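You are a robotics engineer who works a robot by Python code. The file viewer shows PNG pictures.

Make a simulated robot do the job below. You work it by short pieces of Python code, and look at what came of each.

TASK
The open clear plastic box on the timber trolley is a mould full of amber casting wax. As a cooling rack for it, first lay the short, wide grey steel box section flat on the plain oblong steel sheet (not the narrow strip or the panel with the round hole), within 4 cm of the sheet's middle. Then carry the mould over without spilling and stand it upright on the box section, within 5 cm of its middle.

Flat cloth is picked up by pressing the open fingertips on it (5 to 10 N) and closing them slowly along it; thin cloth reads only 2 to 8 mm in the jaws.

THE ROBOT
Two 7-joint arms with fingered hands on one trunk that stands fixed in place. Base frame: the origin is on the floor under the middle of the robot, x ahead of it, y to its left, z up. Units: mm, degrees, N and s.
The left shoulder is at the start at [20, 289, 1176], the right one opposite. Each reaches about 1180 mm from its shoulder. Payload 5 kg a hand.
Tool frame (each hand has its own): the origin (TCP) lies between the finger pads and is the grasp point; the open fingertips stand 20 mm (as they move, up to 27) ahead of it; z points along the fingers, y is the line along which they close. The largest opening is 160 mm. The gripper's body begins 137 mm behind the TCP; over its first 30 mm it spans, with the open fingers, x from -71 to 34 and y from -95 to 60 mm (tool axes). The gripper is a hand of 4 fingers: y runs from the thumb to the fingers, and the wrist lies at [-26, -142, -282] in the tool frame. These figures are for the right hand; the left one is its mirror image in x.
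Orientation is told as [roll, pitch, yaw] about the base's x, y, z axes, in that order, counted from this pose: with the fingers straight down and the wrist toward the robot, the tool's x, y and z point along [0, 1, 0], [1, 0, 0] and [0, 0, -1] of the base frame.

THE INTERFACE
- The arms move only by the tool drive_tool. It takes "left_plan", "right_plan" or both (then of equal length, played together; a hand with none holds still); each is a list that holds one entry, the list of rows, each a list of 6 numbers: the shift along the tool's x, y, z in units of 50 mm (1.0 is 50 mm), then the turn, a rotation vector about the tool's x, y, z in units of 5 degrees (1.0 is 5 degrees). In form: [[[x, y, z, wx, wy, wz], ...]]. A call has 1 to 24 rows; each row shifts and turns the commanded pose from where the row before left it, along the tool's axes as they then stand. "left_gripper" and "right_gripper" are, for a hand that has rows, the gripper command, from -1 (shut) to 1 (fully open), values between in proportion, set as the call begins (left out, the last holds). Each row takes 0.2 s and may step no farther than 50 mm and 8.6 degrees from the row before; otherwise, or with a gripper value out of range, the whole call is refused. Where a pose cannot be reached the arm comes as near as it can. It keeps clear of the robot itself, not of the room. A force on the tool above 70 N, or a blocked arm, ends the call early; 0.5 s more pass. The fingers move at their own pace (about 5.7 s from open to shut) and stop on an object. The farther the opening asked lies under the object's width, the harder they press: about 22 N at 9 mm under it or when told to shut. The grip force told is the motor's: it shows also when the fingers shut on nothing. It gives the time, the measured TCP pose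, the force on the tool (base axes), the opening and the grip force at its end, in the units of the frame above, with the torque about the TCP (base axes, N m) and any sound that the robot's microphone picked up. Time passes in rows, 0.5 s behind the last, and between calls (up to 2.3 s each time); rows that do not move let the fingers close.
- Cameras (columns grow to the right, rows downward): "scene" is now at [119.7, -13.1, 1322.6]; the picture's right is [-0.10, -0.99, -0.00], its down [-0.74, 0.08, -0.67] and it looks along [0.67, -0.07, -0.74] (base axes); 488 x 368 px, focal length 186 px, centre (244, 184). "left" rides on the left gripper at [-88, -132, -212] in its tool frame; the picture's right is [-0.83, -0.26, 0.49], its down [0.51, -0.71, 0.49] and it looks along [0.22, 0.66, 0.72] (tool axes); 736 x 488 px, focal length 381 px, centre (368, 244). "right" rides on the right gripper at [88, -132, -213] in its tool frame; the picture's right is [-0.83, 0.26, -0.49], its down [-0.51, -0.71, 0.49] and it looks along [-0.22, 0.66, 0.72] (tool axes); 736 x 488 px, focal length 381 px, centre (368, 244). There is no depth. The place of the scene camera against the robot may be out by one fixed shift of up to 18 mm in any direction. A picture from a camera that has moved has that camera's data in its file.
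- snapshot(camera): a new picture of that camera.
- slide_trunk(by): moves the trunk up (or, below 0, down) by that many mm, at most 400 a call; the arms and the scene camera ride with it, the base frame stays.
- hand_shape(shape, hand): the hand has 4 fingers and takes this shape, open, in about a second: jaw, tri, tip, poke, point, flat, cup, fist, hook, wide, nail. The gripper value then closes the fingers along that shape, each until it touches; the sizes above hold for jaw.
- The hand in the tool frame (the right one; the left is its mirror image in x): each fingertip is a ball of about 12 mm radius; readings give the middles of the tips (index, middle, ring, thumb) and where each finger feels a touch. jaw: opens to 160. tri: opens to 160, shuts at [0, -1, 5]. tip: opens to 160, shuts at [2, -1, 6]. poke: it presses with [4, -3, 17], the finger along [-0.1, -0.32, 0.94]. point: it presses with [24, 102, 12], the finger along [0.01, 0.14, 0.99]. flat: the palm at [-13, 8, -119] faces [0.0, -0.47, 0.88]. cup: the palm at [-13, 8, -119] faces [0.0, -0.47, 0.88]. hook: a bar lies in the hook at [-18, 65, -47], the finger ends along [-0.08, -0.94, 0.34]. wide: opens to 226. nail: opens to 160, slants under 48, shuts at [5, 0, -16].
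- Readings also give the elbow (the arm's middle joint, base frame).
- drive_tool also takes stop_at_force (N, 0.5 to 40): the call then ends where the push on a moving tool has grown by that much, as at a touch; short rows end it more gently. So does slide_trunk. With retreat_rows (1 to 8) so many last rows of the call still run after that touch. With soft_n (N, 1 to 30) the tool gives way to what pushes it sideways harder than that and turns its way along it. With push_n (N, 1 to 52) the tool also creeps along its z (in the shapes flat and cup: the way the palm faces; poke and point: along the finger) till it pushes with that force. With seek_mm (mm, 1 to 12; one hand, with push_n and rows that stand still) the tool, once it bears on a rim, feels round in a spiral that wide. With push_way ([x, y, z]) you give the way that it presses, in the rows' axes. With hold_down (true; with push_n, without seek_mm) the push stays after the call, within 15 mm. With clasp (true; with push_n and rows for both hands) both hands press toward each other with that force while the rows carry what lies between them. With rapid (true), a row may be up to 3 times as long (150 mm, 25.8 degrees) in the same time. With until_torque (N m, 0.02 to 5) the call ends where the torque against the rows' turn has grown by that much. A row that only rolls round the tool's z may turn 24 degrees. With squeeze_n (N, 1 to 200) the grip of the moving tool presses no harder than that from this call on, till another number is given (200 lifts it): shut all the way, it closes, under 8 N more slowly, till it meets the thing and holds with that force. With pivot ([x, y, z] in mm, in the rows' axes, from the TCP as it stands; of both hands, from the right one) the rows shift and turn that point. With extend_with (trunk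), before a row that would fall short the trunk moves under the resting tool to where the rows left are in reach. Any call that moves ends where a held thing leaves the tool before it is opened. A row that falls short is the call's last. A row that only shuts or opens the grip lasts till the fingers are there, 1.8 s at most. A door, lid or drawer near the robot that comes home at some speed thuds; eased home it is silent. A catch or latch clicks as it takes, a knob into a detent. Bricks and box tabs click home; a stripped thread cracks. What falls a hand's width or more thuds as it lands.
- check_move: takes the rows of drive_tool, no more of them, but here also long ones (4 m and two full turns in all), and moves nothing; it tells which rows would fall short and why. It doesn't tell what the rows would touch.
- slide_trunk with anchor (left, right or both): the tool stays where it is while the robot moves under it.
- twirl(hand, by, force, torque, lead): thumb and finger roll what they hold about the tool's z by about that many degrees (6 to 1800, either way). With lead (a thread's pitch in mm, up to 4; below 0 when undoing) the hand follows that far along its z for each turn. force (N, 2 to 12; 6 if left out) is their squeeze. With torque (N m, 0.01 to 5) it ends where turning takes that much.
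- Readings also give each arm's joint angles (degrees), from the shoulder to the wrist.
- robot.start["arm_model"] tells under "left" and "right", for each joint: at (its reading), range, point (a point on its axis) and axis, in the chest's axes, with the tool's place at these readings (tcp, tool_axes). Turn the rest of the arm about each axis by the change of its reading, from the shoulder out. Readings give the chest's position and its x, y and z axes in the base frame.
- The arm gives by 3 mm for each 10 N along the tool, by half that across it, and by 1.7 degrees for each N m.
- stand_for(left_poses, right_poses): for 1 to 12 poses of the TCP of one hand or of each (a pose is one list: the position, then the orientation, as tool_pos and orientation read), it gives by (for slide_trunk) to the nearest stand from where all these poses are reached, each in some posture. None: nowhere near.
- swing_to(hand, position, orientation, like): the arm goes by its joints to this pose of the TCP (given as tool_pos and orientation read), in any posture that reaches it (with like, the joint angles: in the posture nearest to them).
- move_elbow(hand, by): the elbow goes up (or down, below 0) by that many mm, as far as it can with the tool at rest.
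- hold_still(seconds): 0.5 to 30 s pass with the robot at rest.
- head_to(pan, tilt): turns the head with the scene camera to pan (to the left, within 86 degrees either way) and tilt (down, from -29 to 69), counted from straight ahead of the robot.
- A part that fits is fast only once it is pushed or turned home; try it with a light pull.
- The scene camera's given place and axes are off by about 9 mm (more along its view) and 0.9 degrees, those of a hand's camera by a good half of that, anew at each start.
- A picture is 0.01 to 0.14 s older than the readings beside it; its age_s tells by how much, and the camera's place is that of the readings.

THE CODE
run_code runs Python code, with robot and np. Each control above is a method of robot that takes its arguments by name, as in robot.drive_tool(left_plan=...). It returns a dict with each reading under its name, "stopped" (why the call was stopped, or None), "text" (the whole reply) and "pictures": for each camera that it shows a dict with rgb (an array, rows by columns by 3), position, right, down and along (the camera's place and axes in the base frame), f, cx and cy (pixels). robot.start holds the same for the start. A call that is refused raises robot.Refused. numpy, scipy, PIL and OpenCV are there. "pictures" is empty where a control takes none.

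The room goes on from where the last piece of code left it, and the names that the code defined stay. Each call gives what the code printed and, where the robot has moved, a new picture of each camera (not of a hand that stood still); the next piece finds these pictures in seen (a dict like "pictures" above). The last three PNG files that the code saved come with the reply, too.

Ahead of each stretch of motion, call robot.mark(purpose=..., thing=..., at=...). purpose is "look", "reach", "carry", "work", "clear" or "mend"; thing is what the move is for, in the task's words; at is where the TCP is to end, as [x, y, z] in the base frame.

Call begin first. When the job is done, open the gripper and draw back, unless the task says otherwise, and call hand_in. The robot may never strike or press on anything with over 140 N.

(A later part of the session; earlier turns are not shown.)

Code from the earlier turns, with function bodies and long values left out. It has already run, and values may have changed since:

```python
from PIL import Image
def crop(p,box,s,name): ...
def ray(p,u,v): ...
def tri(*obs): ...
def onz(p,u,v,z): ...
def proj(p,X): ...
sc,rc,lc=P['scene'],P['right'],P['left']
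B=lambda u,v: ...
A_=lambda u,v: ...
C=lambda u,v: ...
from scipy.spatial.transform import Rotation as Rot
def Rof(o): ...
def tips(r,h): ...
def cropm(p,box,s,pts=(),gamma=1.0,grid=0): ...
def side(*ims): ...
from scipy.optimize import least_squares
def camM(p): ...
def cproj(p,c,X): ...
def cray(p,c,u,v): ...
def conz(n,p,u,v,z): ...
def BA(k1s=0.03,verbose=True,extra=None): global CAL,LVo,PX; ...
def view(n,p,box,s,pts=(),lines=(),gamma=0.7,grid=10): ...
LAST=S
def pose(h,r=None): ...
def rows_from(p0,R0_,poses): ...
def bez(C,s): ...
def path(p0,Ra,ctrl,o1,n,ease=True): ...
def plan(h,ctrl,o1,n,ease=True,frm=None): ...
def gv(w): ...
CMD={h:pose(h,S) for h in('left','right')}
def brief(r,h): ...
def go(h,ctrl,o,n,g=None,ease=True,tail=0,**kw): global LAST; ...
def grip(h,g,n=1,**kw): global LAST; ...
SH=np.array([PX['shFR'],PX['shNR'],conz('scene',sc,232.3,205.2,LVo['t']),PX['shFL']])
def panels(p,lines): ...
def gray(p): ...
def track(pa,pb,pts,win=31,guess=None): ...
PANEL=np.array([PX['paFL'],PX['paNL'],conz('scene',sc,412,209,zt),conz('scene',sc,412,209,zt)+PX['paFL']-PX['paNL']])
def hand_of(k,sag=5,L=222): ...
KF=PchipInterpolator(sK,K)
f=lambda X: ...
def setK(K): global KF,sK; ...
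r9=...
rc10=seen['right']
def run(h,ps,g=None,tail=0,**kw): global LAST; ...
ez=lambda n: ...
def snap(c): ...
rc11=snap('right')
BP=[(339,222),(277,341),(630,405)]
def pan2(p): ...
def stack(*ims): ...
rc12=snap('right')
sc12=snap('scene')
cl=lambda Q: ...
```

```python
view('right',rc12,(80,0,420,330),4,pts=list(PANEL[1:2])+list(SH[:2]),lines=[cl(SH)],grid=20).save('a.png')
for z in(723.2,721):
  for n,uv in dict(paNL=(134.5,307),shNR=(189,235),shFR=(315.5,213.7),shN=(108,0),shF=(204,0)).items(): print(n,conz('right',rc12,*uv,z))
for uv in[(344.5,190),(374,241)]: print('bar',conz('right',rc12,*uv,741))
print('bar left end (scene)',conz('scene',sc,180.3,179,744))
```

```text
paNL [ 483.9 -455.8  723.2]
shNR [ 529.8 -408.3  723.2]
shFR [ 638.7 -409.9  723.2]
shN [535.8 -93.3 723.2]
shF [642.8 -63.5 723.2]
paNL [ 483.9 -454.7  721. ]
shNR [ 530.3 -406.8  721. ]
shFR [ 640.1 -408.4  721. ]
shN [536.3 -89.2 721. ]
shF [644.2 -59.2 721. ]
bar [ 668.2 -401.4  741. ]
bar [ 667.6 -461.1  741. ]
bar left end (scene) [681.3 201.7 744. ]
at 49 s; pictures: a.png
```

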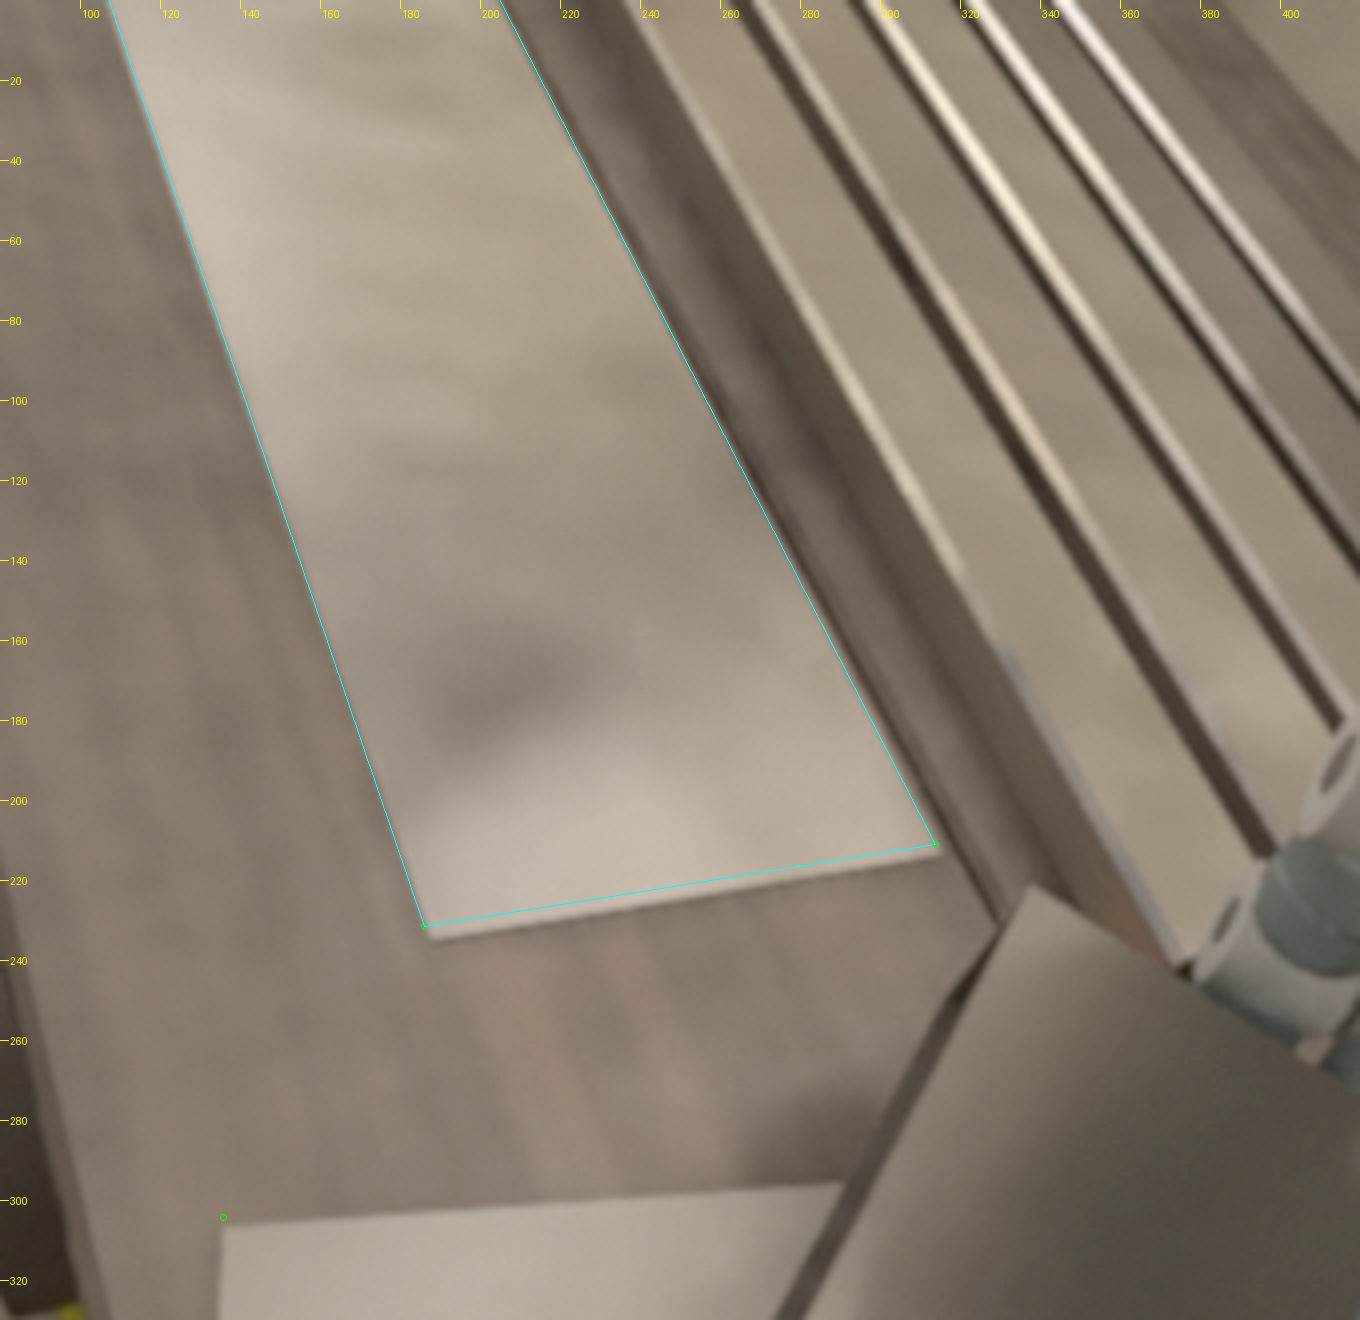

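```python
print('bar',conz('right',rc12,235,0,741),conz('right',rc12,270,58,741))
robot.mark(purpose='carry',thing='grey steel box section',at=[589,-126,743])
r13=run('right',[hand_of(KF(305+(708-305)*e),sag=4.5) for e in ez(24)])
rc13=snap('right');sc13=snap('scene')
stack(pan2(rc12),pan2(rc13)).save('a.png')
view('scene',sc13,(210,110,450,230),6,pts=list(PANEL)+list(SH)).save('b.png')
view('right',rc13,(0,0,736,488),2,lines=[cl(SH)],grid=50).save('c.png')
```

```text
bar [671.5 -87.8 741. ] [ 672.2 -202.7  741. ]
t 54.3 stopped None
  right_tool_pos: [586.7, -170.3, 770.8]
  right_orientation: [7.0, -0.1, -0.6]
  right_ft_force: [-0.4, -1.4, -10.4]
  right_wrist_torque: [-0.08, -0.3, -0.19]
  right_gripper_width: 91.8
  right_grip_force: 22.2
  right_shape: jaw
  right_fingertips: [[8.7, 58.2, 6.4], [-19.0, 57.3, 5.6], [-48.4, 55.7, 0.5], [1.6, -61.7, 4.4]]
  right_touch: [[11.1, 48.1, 6.5], [-19.3, 47.3, 6.4], [-47.3, 45.5, 1.5], [0.7, -51.9, 5.7]]
  right_joint angles: [134.7, -13.4, 1.6, 128.4, -9.2, 33.3, 26.0]
  right_elbow: [352.7, -180.4, 1456.6]
  right joints allow a turn about the tool's z of: [20.0, -200.0]
  trunk travel left (down, up): [-176.0, 514.0]
  chest position: [9.5, 0.0, 1173.1]
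at 54 s; pictures: scene, right, a.png, b.png, c.png
```

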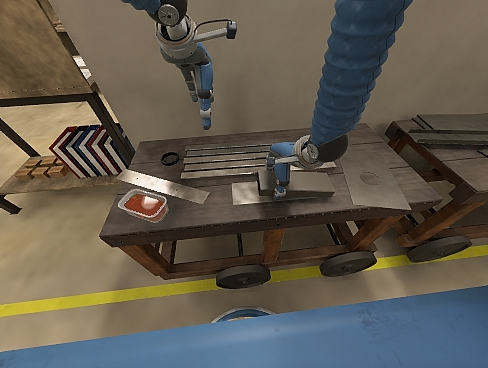

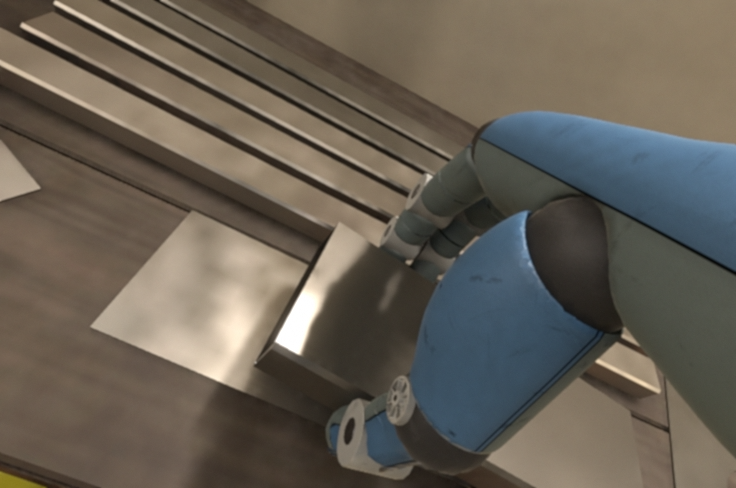

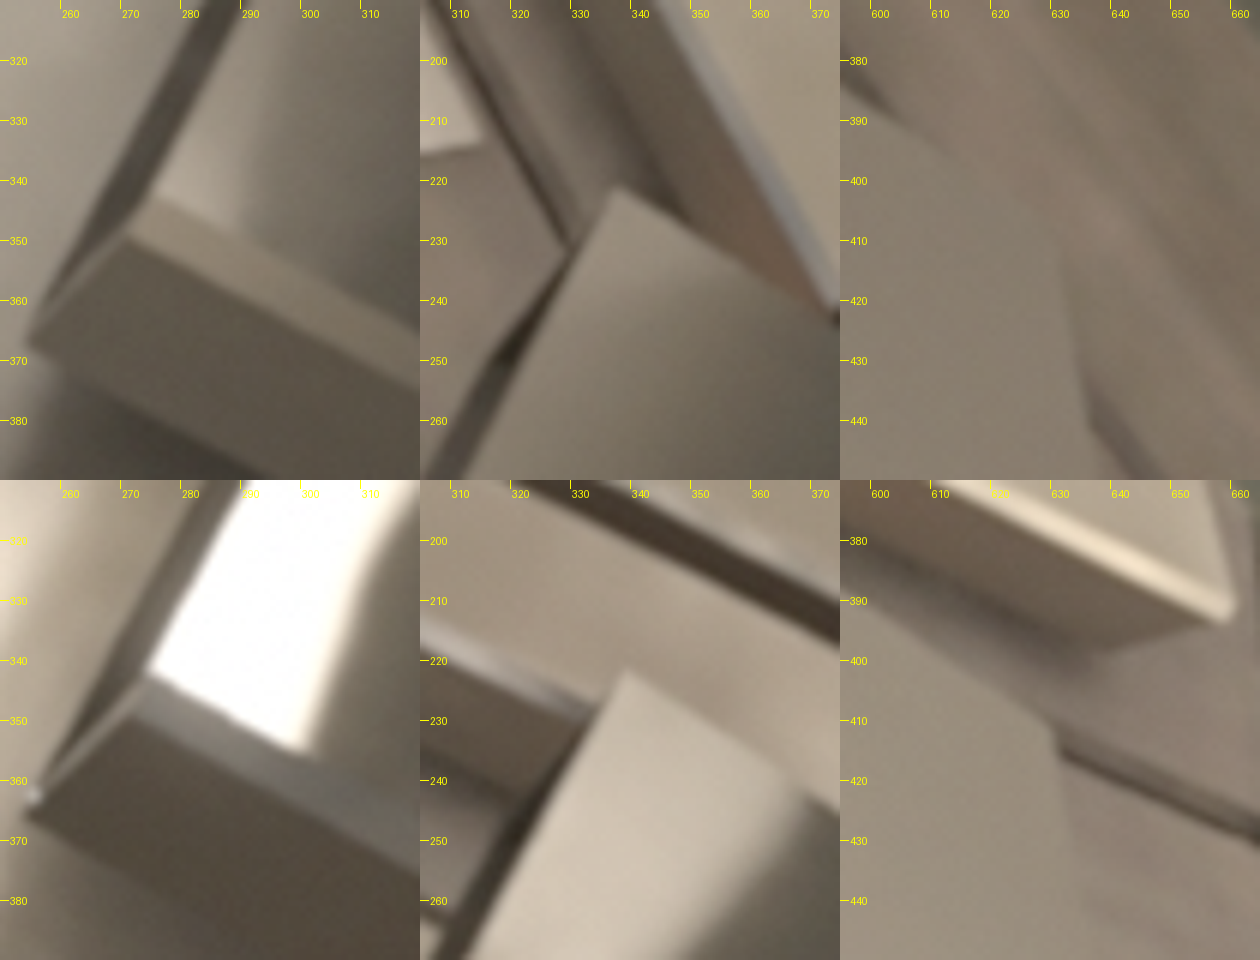

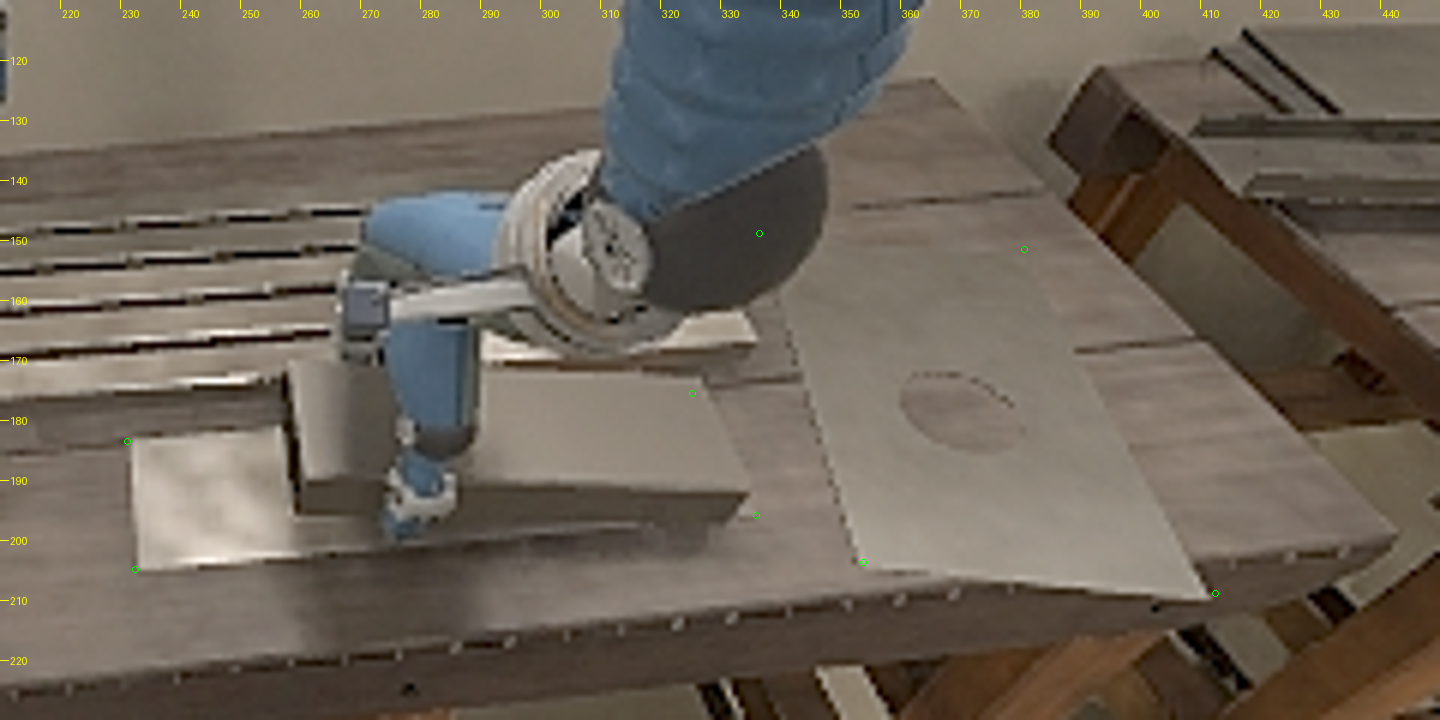

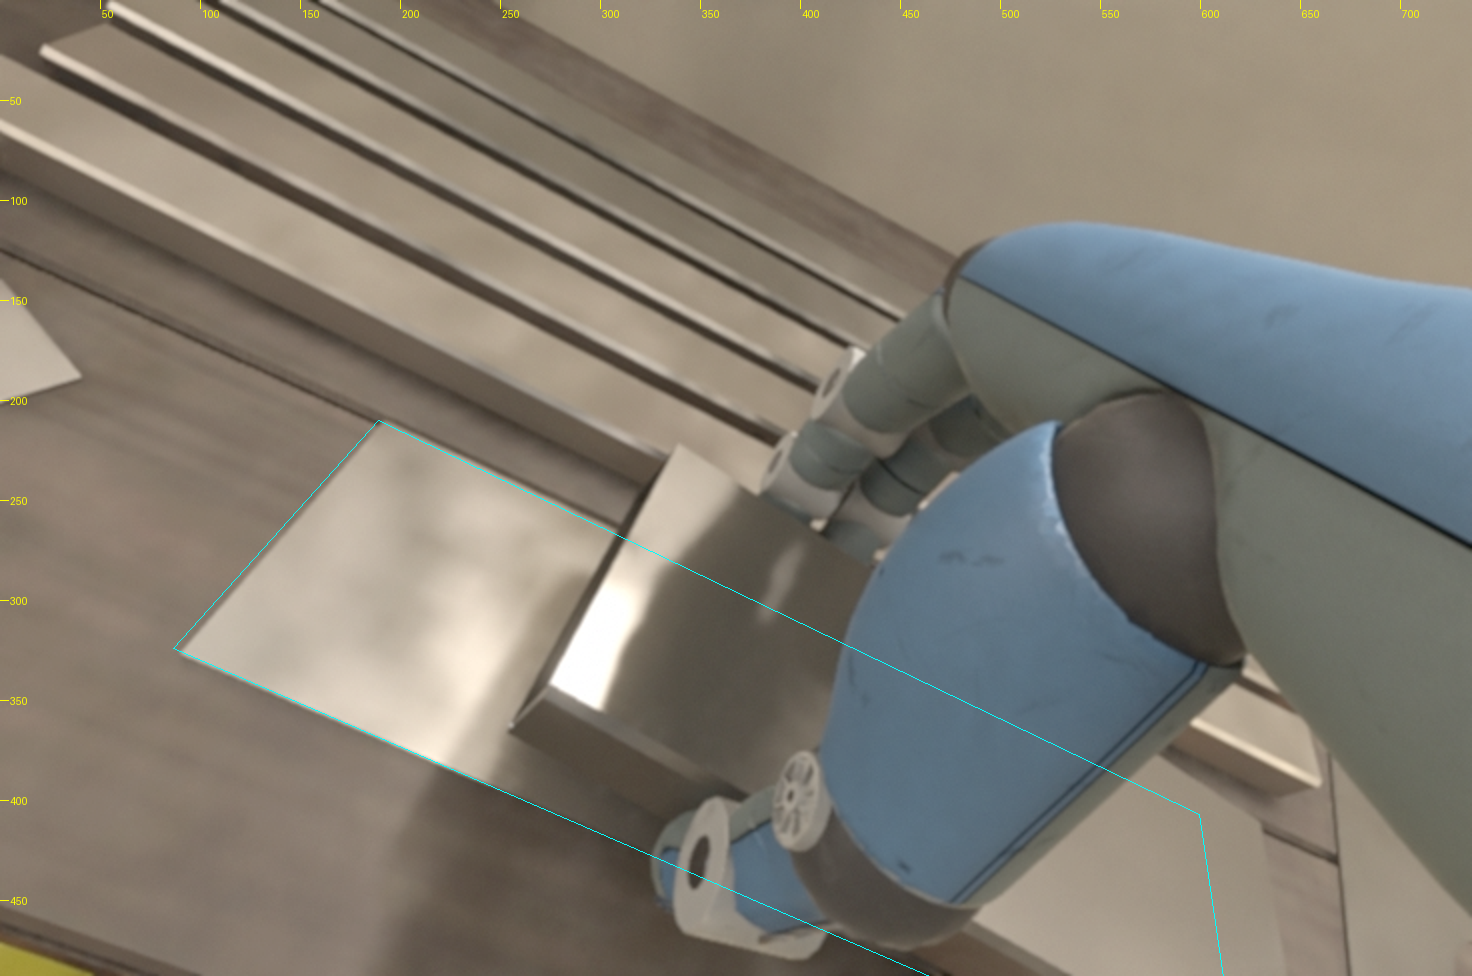

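```python
k0=KF(708);k1=np.array([586,-349,-0.8,0])
ps=[];n=18
sm=lambda t:(1-np.cos(np.pi*np.clip(t,0,1)))/2
for i in range(1,n+1):
    a=sm(i/10);b=sm((i-3)/15)
    k=k0+(k1-k0)*a;k[3]=7*(1-b);ps.append(hand_of(k,sag=4.5-1.5*b))
r14=run('right',ps)
```

```text
t 58.4 stopped None
  right_tool_pos: [589.0, -126.6, 744.4]
  right_orientation: [-0.1, -0.2, -0.9]
  right_ft_force: [-1.8, 0.7, -5.4]
  right_wrist_torque: [-0.11, -0.25, -0.04]
  right_gripper_width: 91.7
  right_grip_force: 22.0
  right_shape: jaw
  right_fingertips: [[10.6, 57.6, 5.1], [-19.0, 57.3, 5.6], [-48.2, 57.1, 1.2], [0.4, -61.8, 4.0]]
  right_touch: [[9.2, 49.3, 6.5], [-18.5, 47.8, 6.0], [-48.6, 46.3, 0.4], [-1.2, -51.7, 5.3]]
  right_joint angles: [131.3, -12.5, 12.8, 124.4, 23.7, 32.9, -6.2]
  right_elbow: [366.6, -186.7, 1440.1]
  right joints allow a turn about the tool's z of: [110.0, -220.0]
  trunk travel left (down, up): [-176.0, 514.0]
  chest position: [9.5, -0.1, 1174.2]
at 58 s; pictures: scene, right
```

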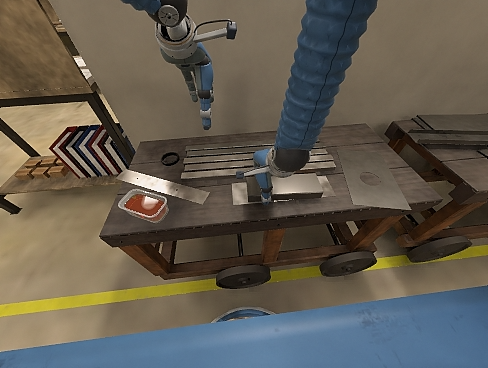

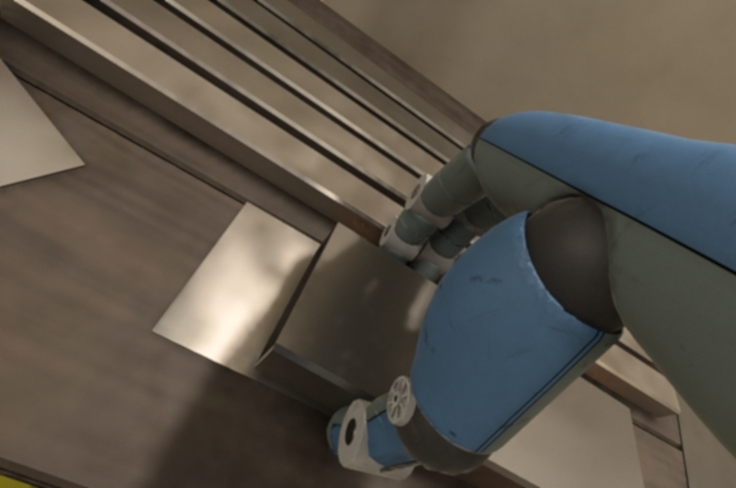

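```python
sc14=seen['scene'];rc14=seen['right']
view('scene',sc,(110,182,176,230),20,gamma=0.8,grid=5).save('a.png')
view('scene',sc14,(110,182,176,230),20,gamma=0.8,grid=5).save('b.png')
print('strip corner',conz('right',rc14,85,165.5,722),conz('right',rc13,41,188.5,722),conz('scene',sc,209.5,192.3,723))
```

```text
strip corner [608.4  82.9 722. ] [609.5  82.8 722. ] [611.6  83.5 723. ]
at 58 s; pictures: a.png, b.png
```

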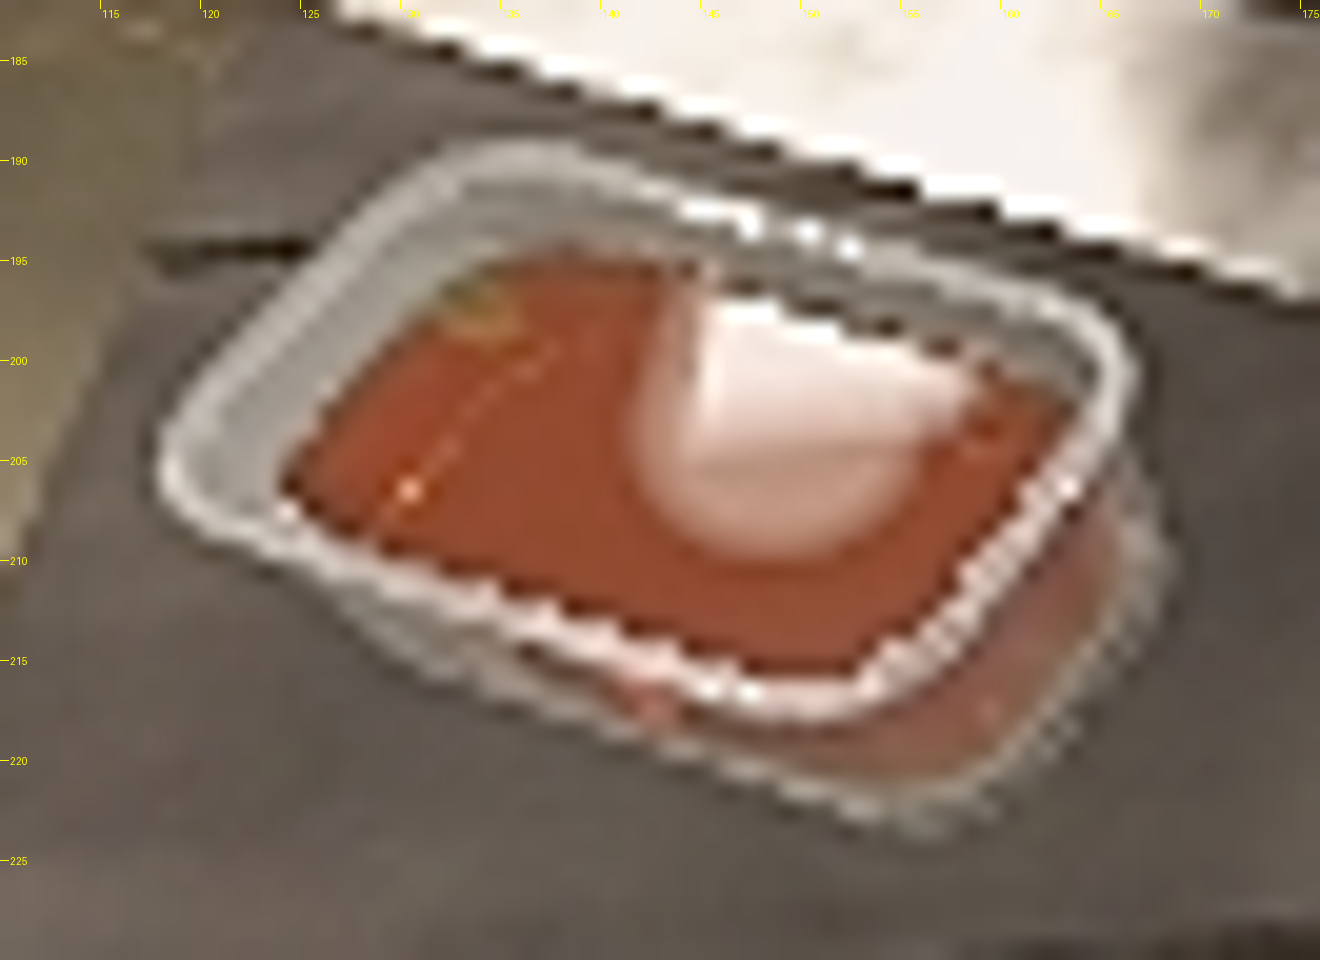

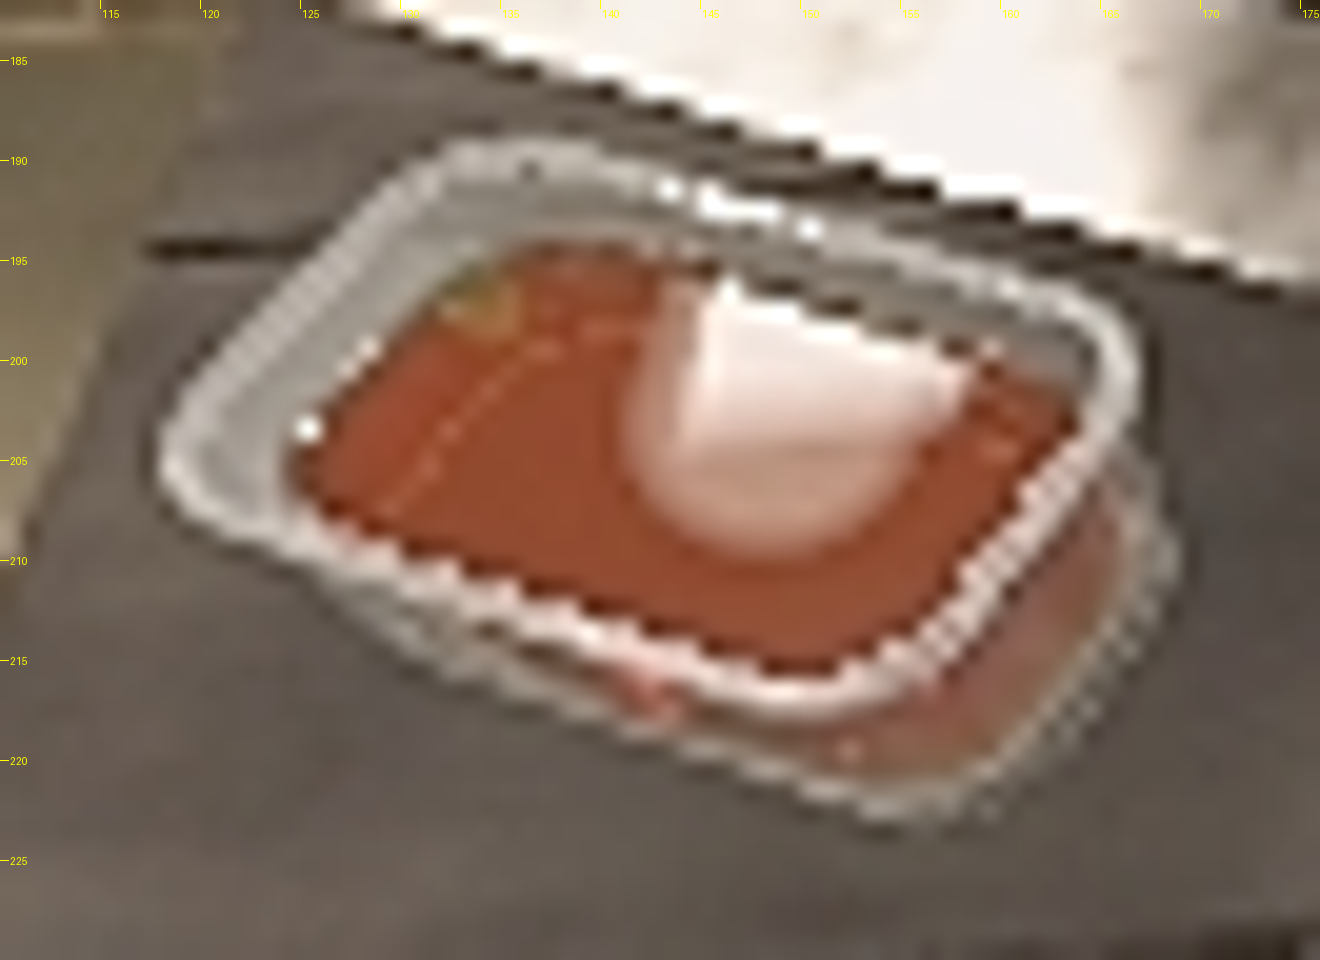

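```python
z20=lambda L:[(110+u/20,182+v/20) for u,v in L]
rimP=z20([(158,470),(170,415),(260,305),(360,200),(440,150),(530,137),(620,160),(800,213),(1000,272),(1090,305),(1135,370),(1118,440),(1040,555),(960,655),(890,705),(810,720),(720,702),(550,648),(350,588),(230,548),(180,515)])
baseP=z20([(420,668),(600,735),(800,800),(900,830),(980,808),(1060,735),(1130,645),(1178,555)])
waxP=z20([(280,480),(350,385),(440,290),(560,245),(680,262),(900,332),(1050,395)])
def sdf(X,c,yaw,W,L,r):
    q=(np.array(X)[:,:2]-c)@Rot.from_euler('z',yaw,degrees=True).as_matrix()[:2,:2]
    q=np.abs(q)-[W/2-r,L/2-r];return np.linalg.norm(np.maximum(q,0),axis=1)+np.minimum(q.max(1),0)-r
def onzs(n,p,uv,z):
    o=[]
    for u,v in uv:
        a,d=cray(p,CAL[n],u,v);o.append(a+d*(z-a[2])/d[2])
    return np.array(o)
for h in(35,45,55,65):
    def f(x):
        return np.r_[sdf(onzs('scene',sc,rimP,722+h),x[:2],x[2],x[3],x[4],x[5]),sdf(onzs('scene',sc,baseP,723),x[:2],x[2],x[3]-2*x[6],x[4]-2*x[6],x[7]),sdf(onzs('scene',sc,waxP,722+x[8]),x[:2],x[2],x[3]-16,x[4]-16,x[7])]
    s=least_squares(f,[560,320,-25,100,150,20,8,15,30]);print(h,s.x.round(1),round(s.cost,1))
```

```text
35 [566.7 321.6 -25.9  95.1 176.1  30.1  -0.2  24.7  13. ] 18.1
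45 [558.5 315.9 -26.2  93.9 171.8  29.    4.9  26.1  24.1] 11.4
55 [550.6 310.  -25.9  92.5 167.3  27.6   9.6  23.7  34.4] 18.0
65 [542.9 304.3 -25.1  91.4 162.7  26.3  14.5  14.2  44. ] 61.8
at 58 s; pictures: none, as the robot has not moved
```

```python
robot.mark(purpose='clear',thing='grey steel box section',at=[570,-540,900])
r15=go('right',[[587.5,-127,743.5]],[0,0,-0.8],1,g=gv(111),tail=5)
```

```text
t 59.8 stopped None
  right_tool_pos: [587.5, -126.9, 742.8]
  right_orientation: [-0.2, -0.4, -1.1]
  right_ft_force: [-4.7, 1.1, 2.1]
  right_mean force: [-3.41, 0.09, 2.86]
  right_wrist_torque: [-0.05, -0.21, -0.03]
  right_gripper_width: 110.8
  right_grip_force: 0.0
  right_shape: jaw
  right_fingertips: [[11.1, 67.4, 6.4], [-19.3, 69.4, 6.3], [-48.5, 69.2, 0.3], [0.1, -69.2, 5.3]]
  right_touch: [-, [-19.8, 91.0, -0.6], -, -]
  right_joint angles: [131.2, -12.9, 12.9, 124.6, 24.0, 33.2, -6.1]
  right_elbow: [370.8, -182.6, 1439.4]
  right joints allow a turn about the tool's z of: [110.0, -220.0]
  trunk travel left (down, up): [-176.0, 514.0]
  chest position: [8.6, 0.8, 1174.6]
at 60 s; pictures: scene, right
```

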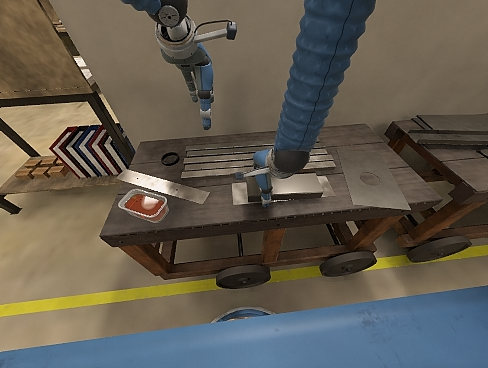

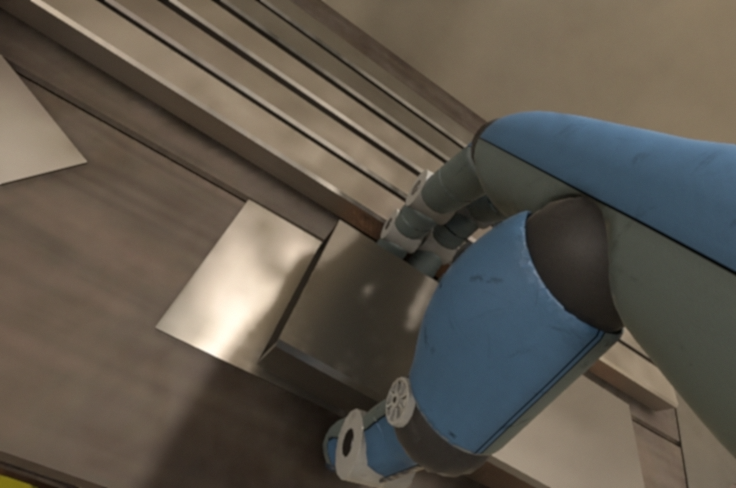

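```python
rc15=seen['right']
ctrl=[[584,-127,830],[584,-127,870],[580,-200,900],[570,-540,900]]
pp=path(*CMD['right'],ctrl,[0,0,0],20);print([p[0].round().tolist() for p in pp[:7]])
c=robot.check_move(right_plan=[rows_from(*CMD['right'],pp)])['text'];print(c)
if c.startswith('every'):
    r16=run('right',pp)
```

```text
[[587.0, -127.0, 747.0], [587.0, -127.0, 756.0], [586.0, -127.0, 771.0], [586.0, -128.0, 792.0], [585.0, -133.0, 817.0], [584.0, -147.0, 844.0], [582.0, -175.0, 863.0]]
every row is in reach
right fingertips at the last pose, as now bent (base frame): [[637.0, -529.0, 893.0], [639.0, -559.0, 893.0], [639.0, -588.0, 899.0], [501.0, -540.0, 894.0]]
t 64.3 stopped None
  right_tool_pos: [570.1, -538.4, 899.7]
  right_orientation: [0.1, 0.1, -0.1]
  right_ft_force: [0.3, -0.3, -0.6]
  right_wrist_torque: [0.01, -0.02, -0.01]
  right_gripper_width: 110.3
  right_grip_force: 0.0
  right_shape: jaw
  right_fingertips: [[11.1, 67.4, 6.4], [-17.5, 67.8, 6.7], [-48.5, 69.2, 0.3], [0.1, -69.2, 5.3]]
  right_joint angles: [161.9, 34.0, -21.8, 120.9, -10.5, 2.9, -29.3]
  right_elbow: [163.4, -547.5, 1510.7]
  right joints allow a turn about the tool's z of: [70.0, -190.0]
  trunk travel left (down, up): [-176.0, 514.0]
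  chest position: [8.2, -3.0, 1174.2]
at 64 s; pictures: scene, right
```

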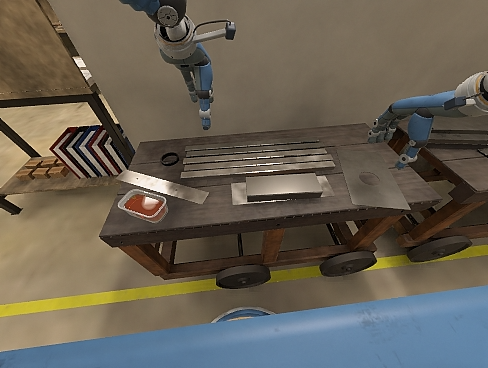

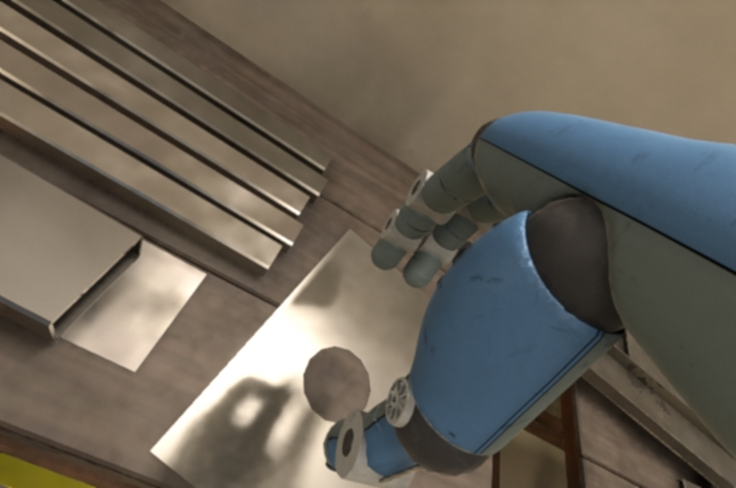

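```python
sc16,rc16=seen['scene'],seen['right']
view('scene',sc16,(220,150,350,215),11,pts=list(SH)).save('a.png')
view('right',rc16,(0,190,300,400),5,pts=list(SH[:2])+[PX['b1N']]).save('b.png')
print('left now',pose('left')[0],CMD['left'][0])
pA=path(*CMD['left'],[[570,300,960],[556,316,822]],[0,0,-26],8)
pB=[(np.array([558,313,747.]),Rof([0,0,-26]))]
pC=path(*pB[0],[[558,313,880],[587,-210,880],[587,-210,783]],[0,0,-1],12)
print(robot.check_move(left_plan=[rows_from(*CMD['left'],pA+pB+pC)])['text'])
```

```text
left now [749.7  49.6 995.3] [750.4  50.2 995.3]
every row is in reach
left fingertips at the last pose, as now bent (base frame): [[675.0, -222.0, 780.0], [677.0, -192.0, 779.0], [678.0, -163.0, 785.0], [492.0, -208.0, 782.0]]
at 64 s; pictures: scene, a.png, b.png
```

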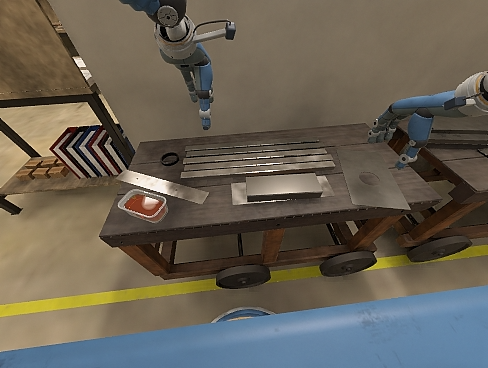

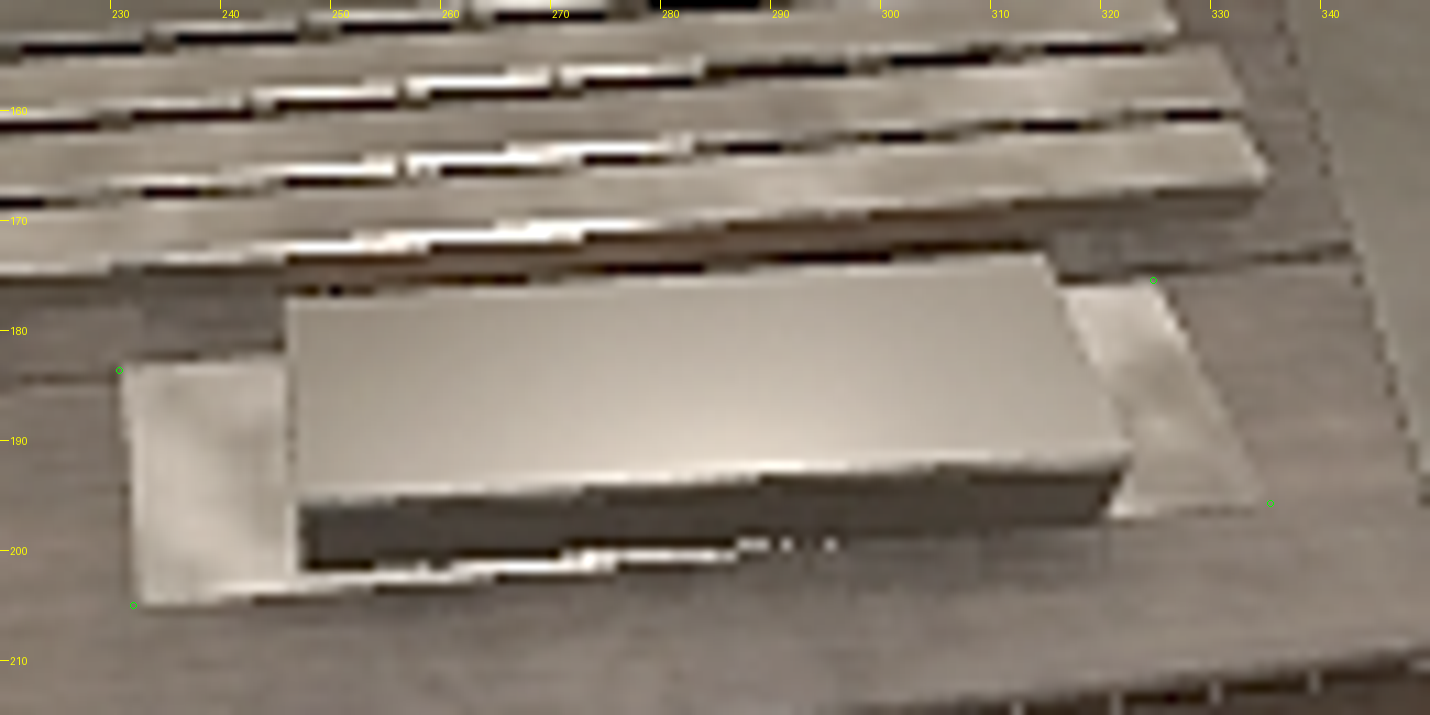

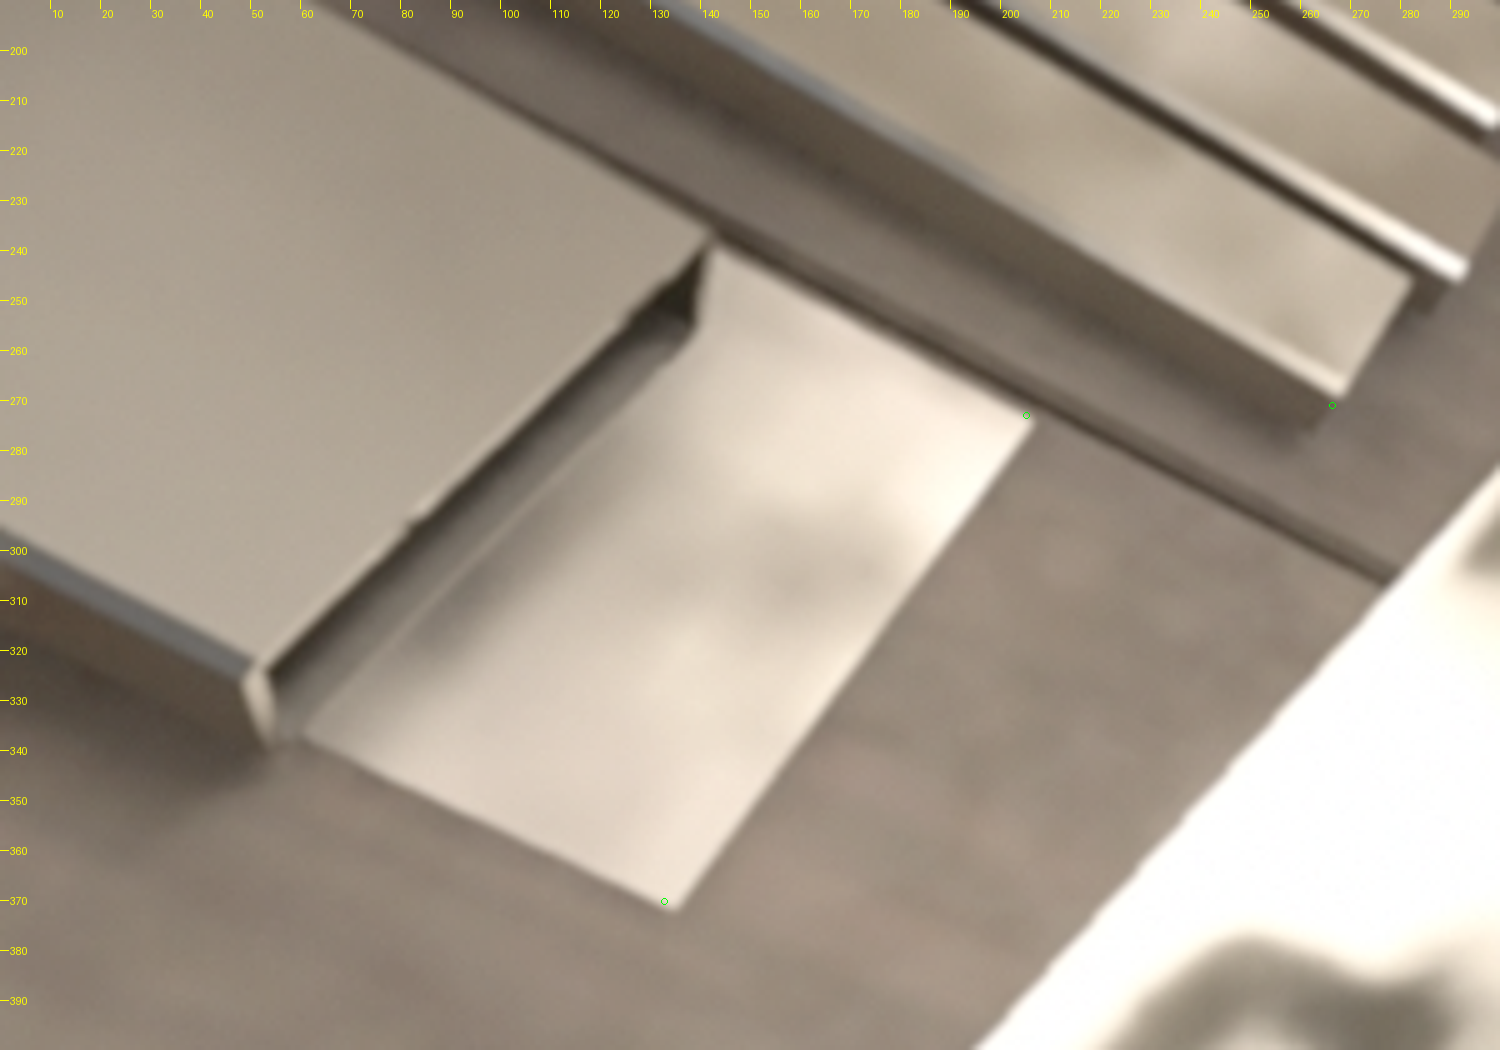

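```python
BT=np.array([conz('scene',sc16,220+u/11,150+v/11,759) for u,v in[(286,298),(1045,251),(1133,460),(299,502)]]);print(BT,BT.mean(0),SH.mean(0))
print(conz('right',rc16,49.5,323.5,759),conz('right',rc16,142,236.5,759))
robot.mark(purpose='reach',thing='mould (clear plastic box of wax)',at=[558,313,747])
r17=go('left',[[570,300,960],[556,316,822]],[0,0,-26],16,g=gv(130))
```

```text
[[ 640.6  -68.9  759. ]
 [ 626.9 -349.5  759. ]
 [ 527.7 -343.1  759. ]
 [ 546.5  -62.1  759. ]] [ 585.425 -205.9    759.   ] [ 587.39859632 -204.99604062  723.15738506]
[ 526.8 -341.4  759. ] [ 623.4 -346.9  759. ]
t 68.7 stopped None
  left_tool_pos: [555.9, 316.0, 824.3]
  left_orientation: [0.0, -0.1, -26.0]
  left_ft_force: [0.2, -0.4, 0.1]
  left_wrist_torque: [0.02, -0.02, 0.03]
  left_gripper_width: 128.7
  left_grip_force: 0.0
  left_shape: jaw
  left_fingertips: [[-10.7, 76.7, 6.6], [18.6, 77.6, 5.7], [47.8, 78.4, 0.6], [-0.5, -79.6, 3.2]]
  left_joint angles: [141.6, 53.7, 15.0, 129.2, 50.2, 23.5, -113.6]
  left_elbow: [217.3, 646.5, 1367.8]
  left joints allow a turn about the tool's z of: [200.0, -360.0]
  trunk travel left (down, up): [-176.0, 514.0]
  chest position: [7.5, -0.2, 1173.3]
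at 69 s; pictures: scene, left
```

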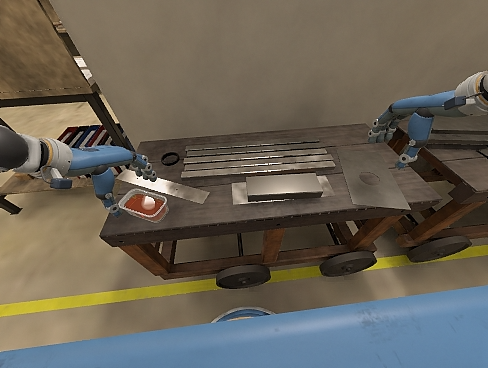

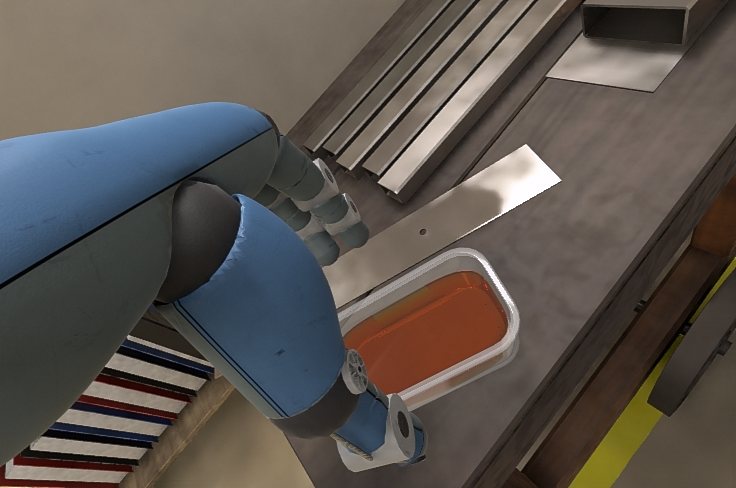

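```python
sc17,lc17=seen['scene'],seen['left']
def rr(c,yaw,W,L,r,z):
    o=[]
    for k,(sx,sy) in enumerate([(1,1),(-1,1),(-1,-1),(1,-1)]):
        for a in np.linspace(0,np.pi/2,8)+k*np.pi/2: o.append([sx*(W/2-r)+r*np.cos(a),sy*(L/2-r)+r*np.sin(a),0])
    o=np.array(o+[o[0]])@Rot.from_euler('z',yaw,degrees=True).as_matrix().T+[c[0],c[1],z];return o
ST=[conz('scene',sc,*uv,723) for uv in[(209.5,192.3),(201.8,204.9),(176.5,190.4)]]
T17=[list(t)+[12] for t in tips(r17,'left')]
view('left',lc17,(300,200,560,480),5,lines=[rr([558.5,315.9],-26.2,93.9,171.8,29,767)],pts=ST+T17).save('a.png')
view('left',lc17,(370,0,720,250),4,pts=ST+list(SH)+list(BT)).save('b.png')
view('scene',sc17,(90,150,220,230),11,pts=T17).save('c.png')
```

```text
at 69 s; pictures: a.png, b.png, c.png
```

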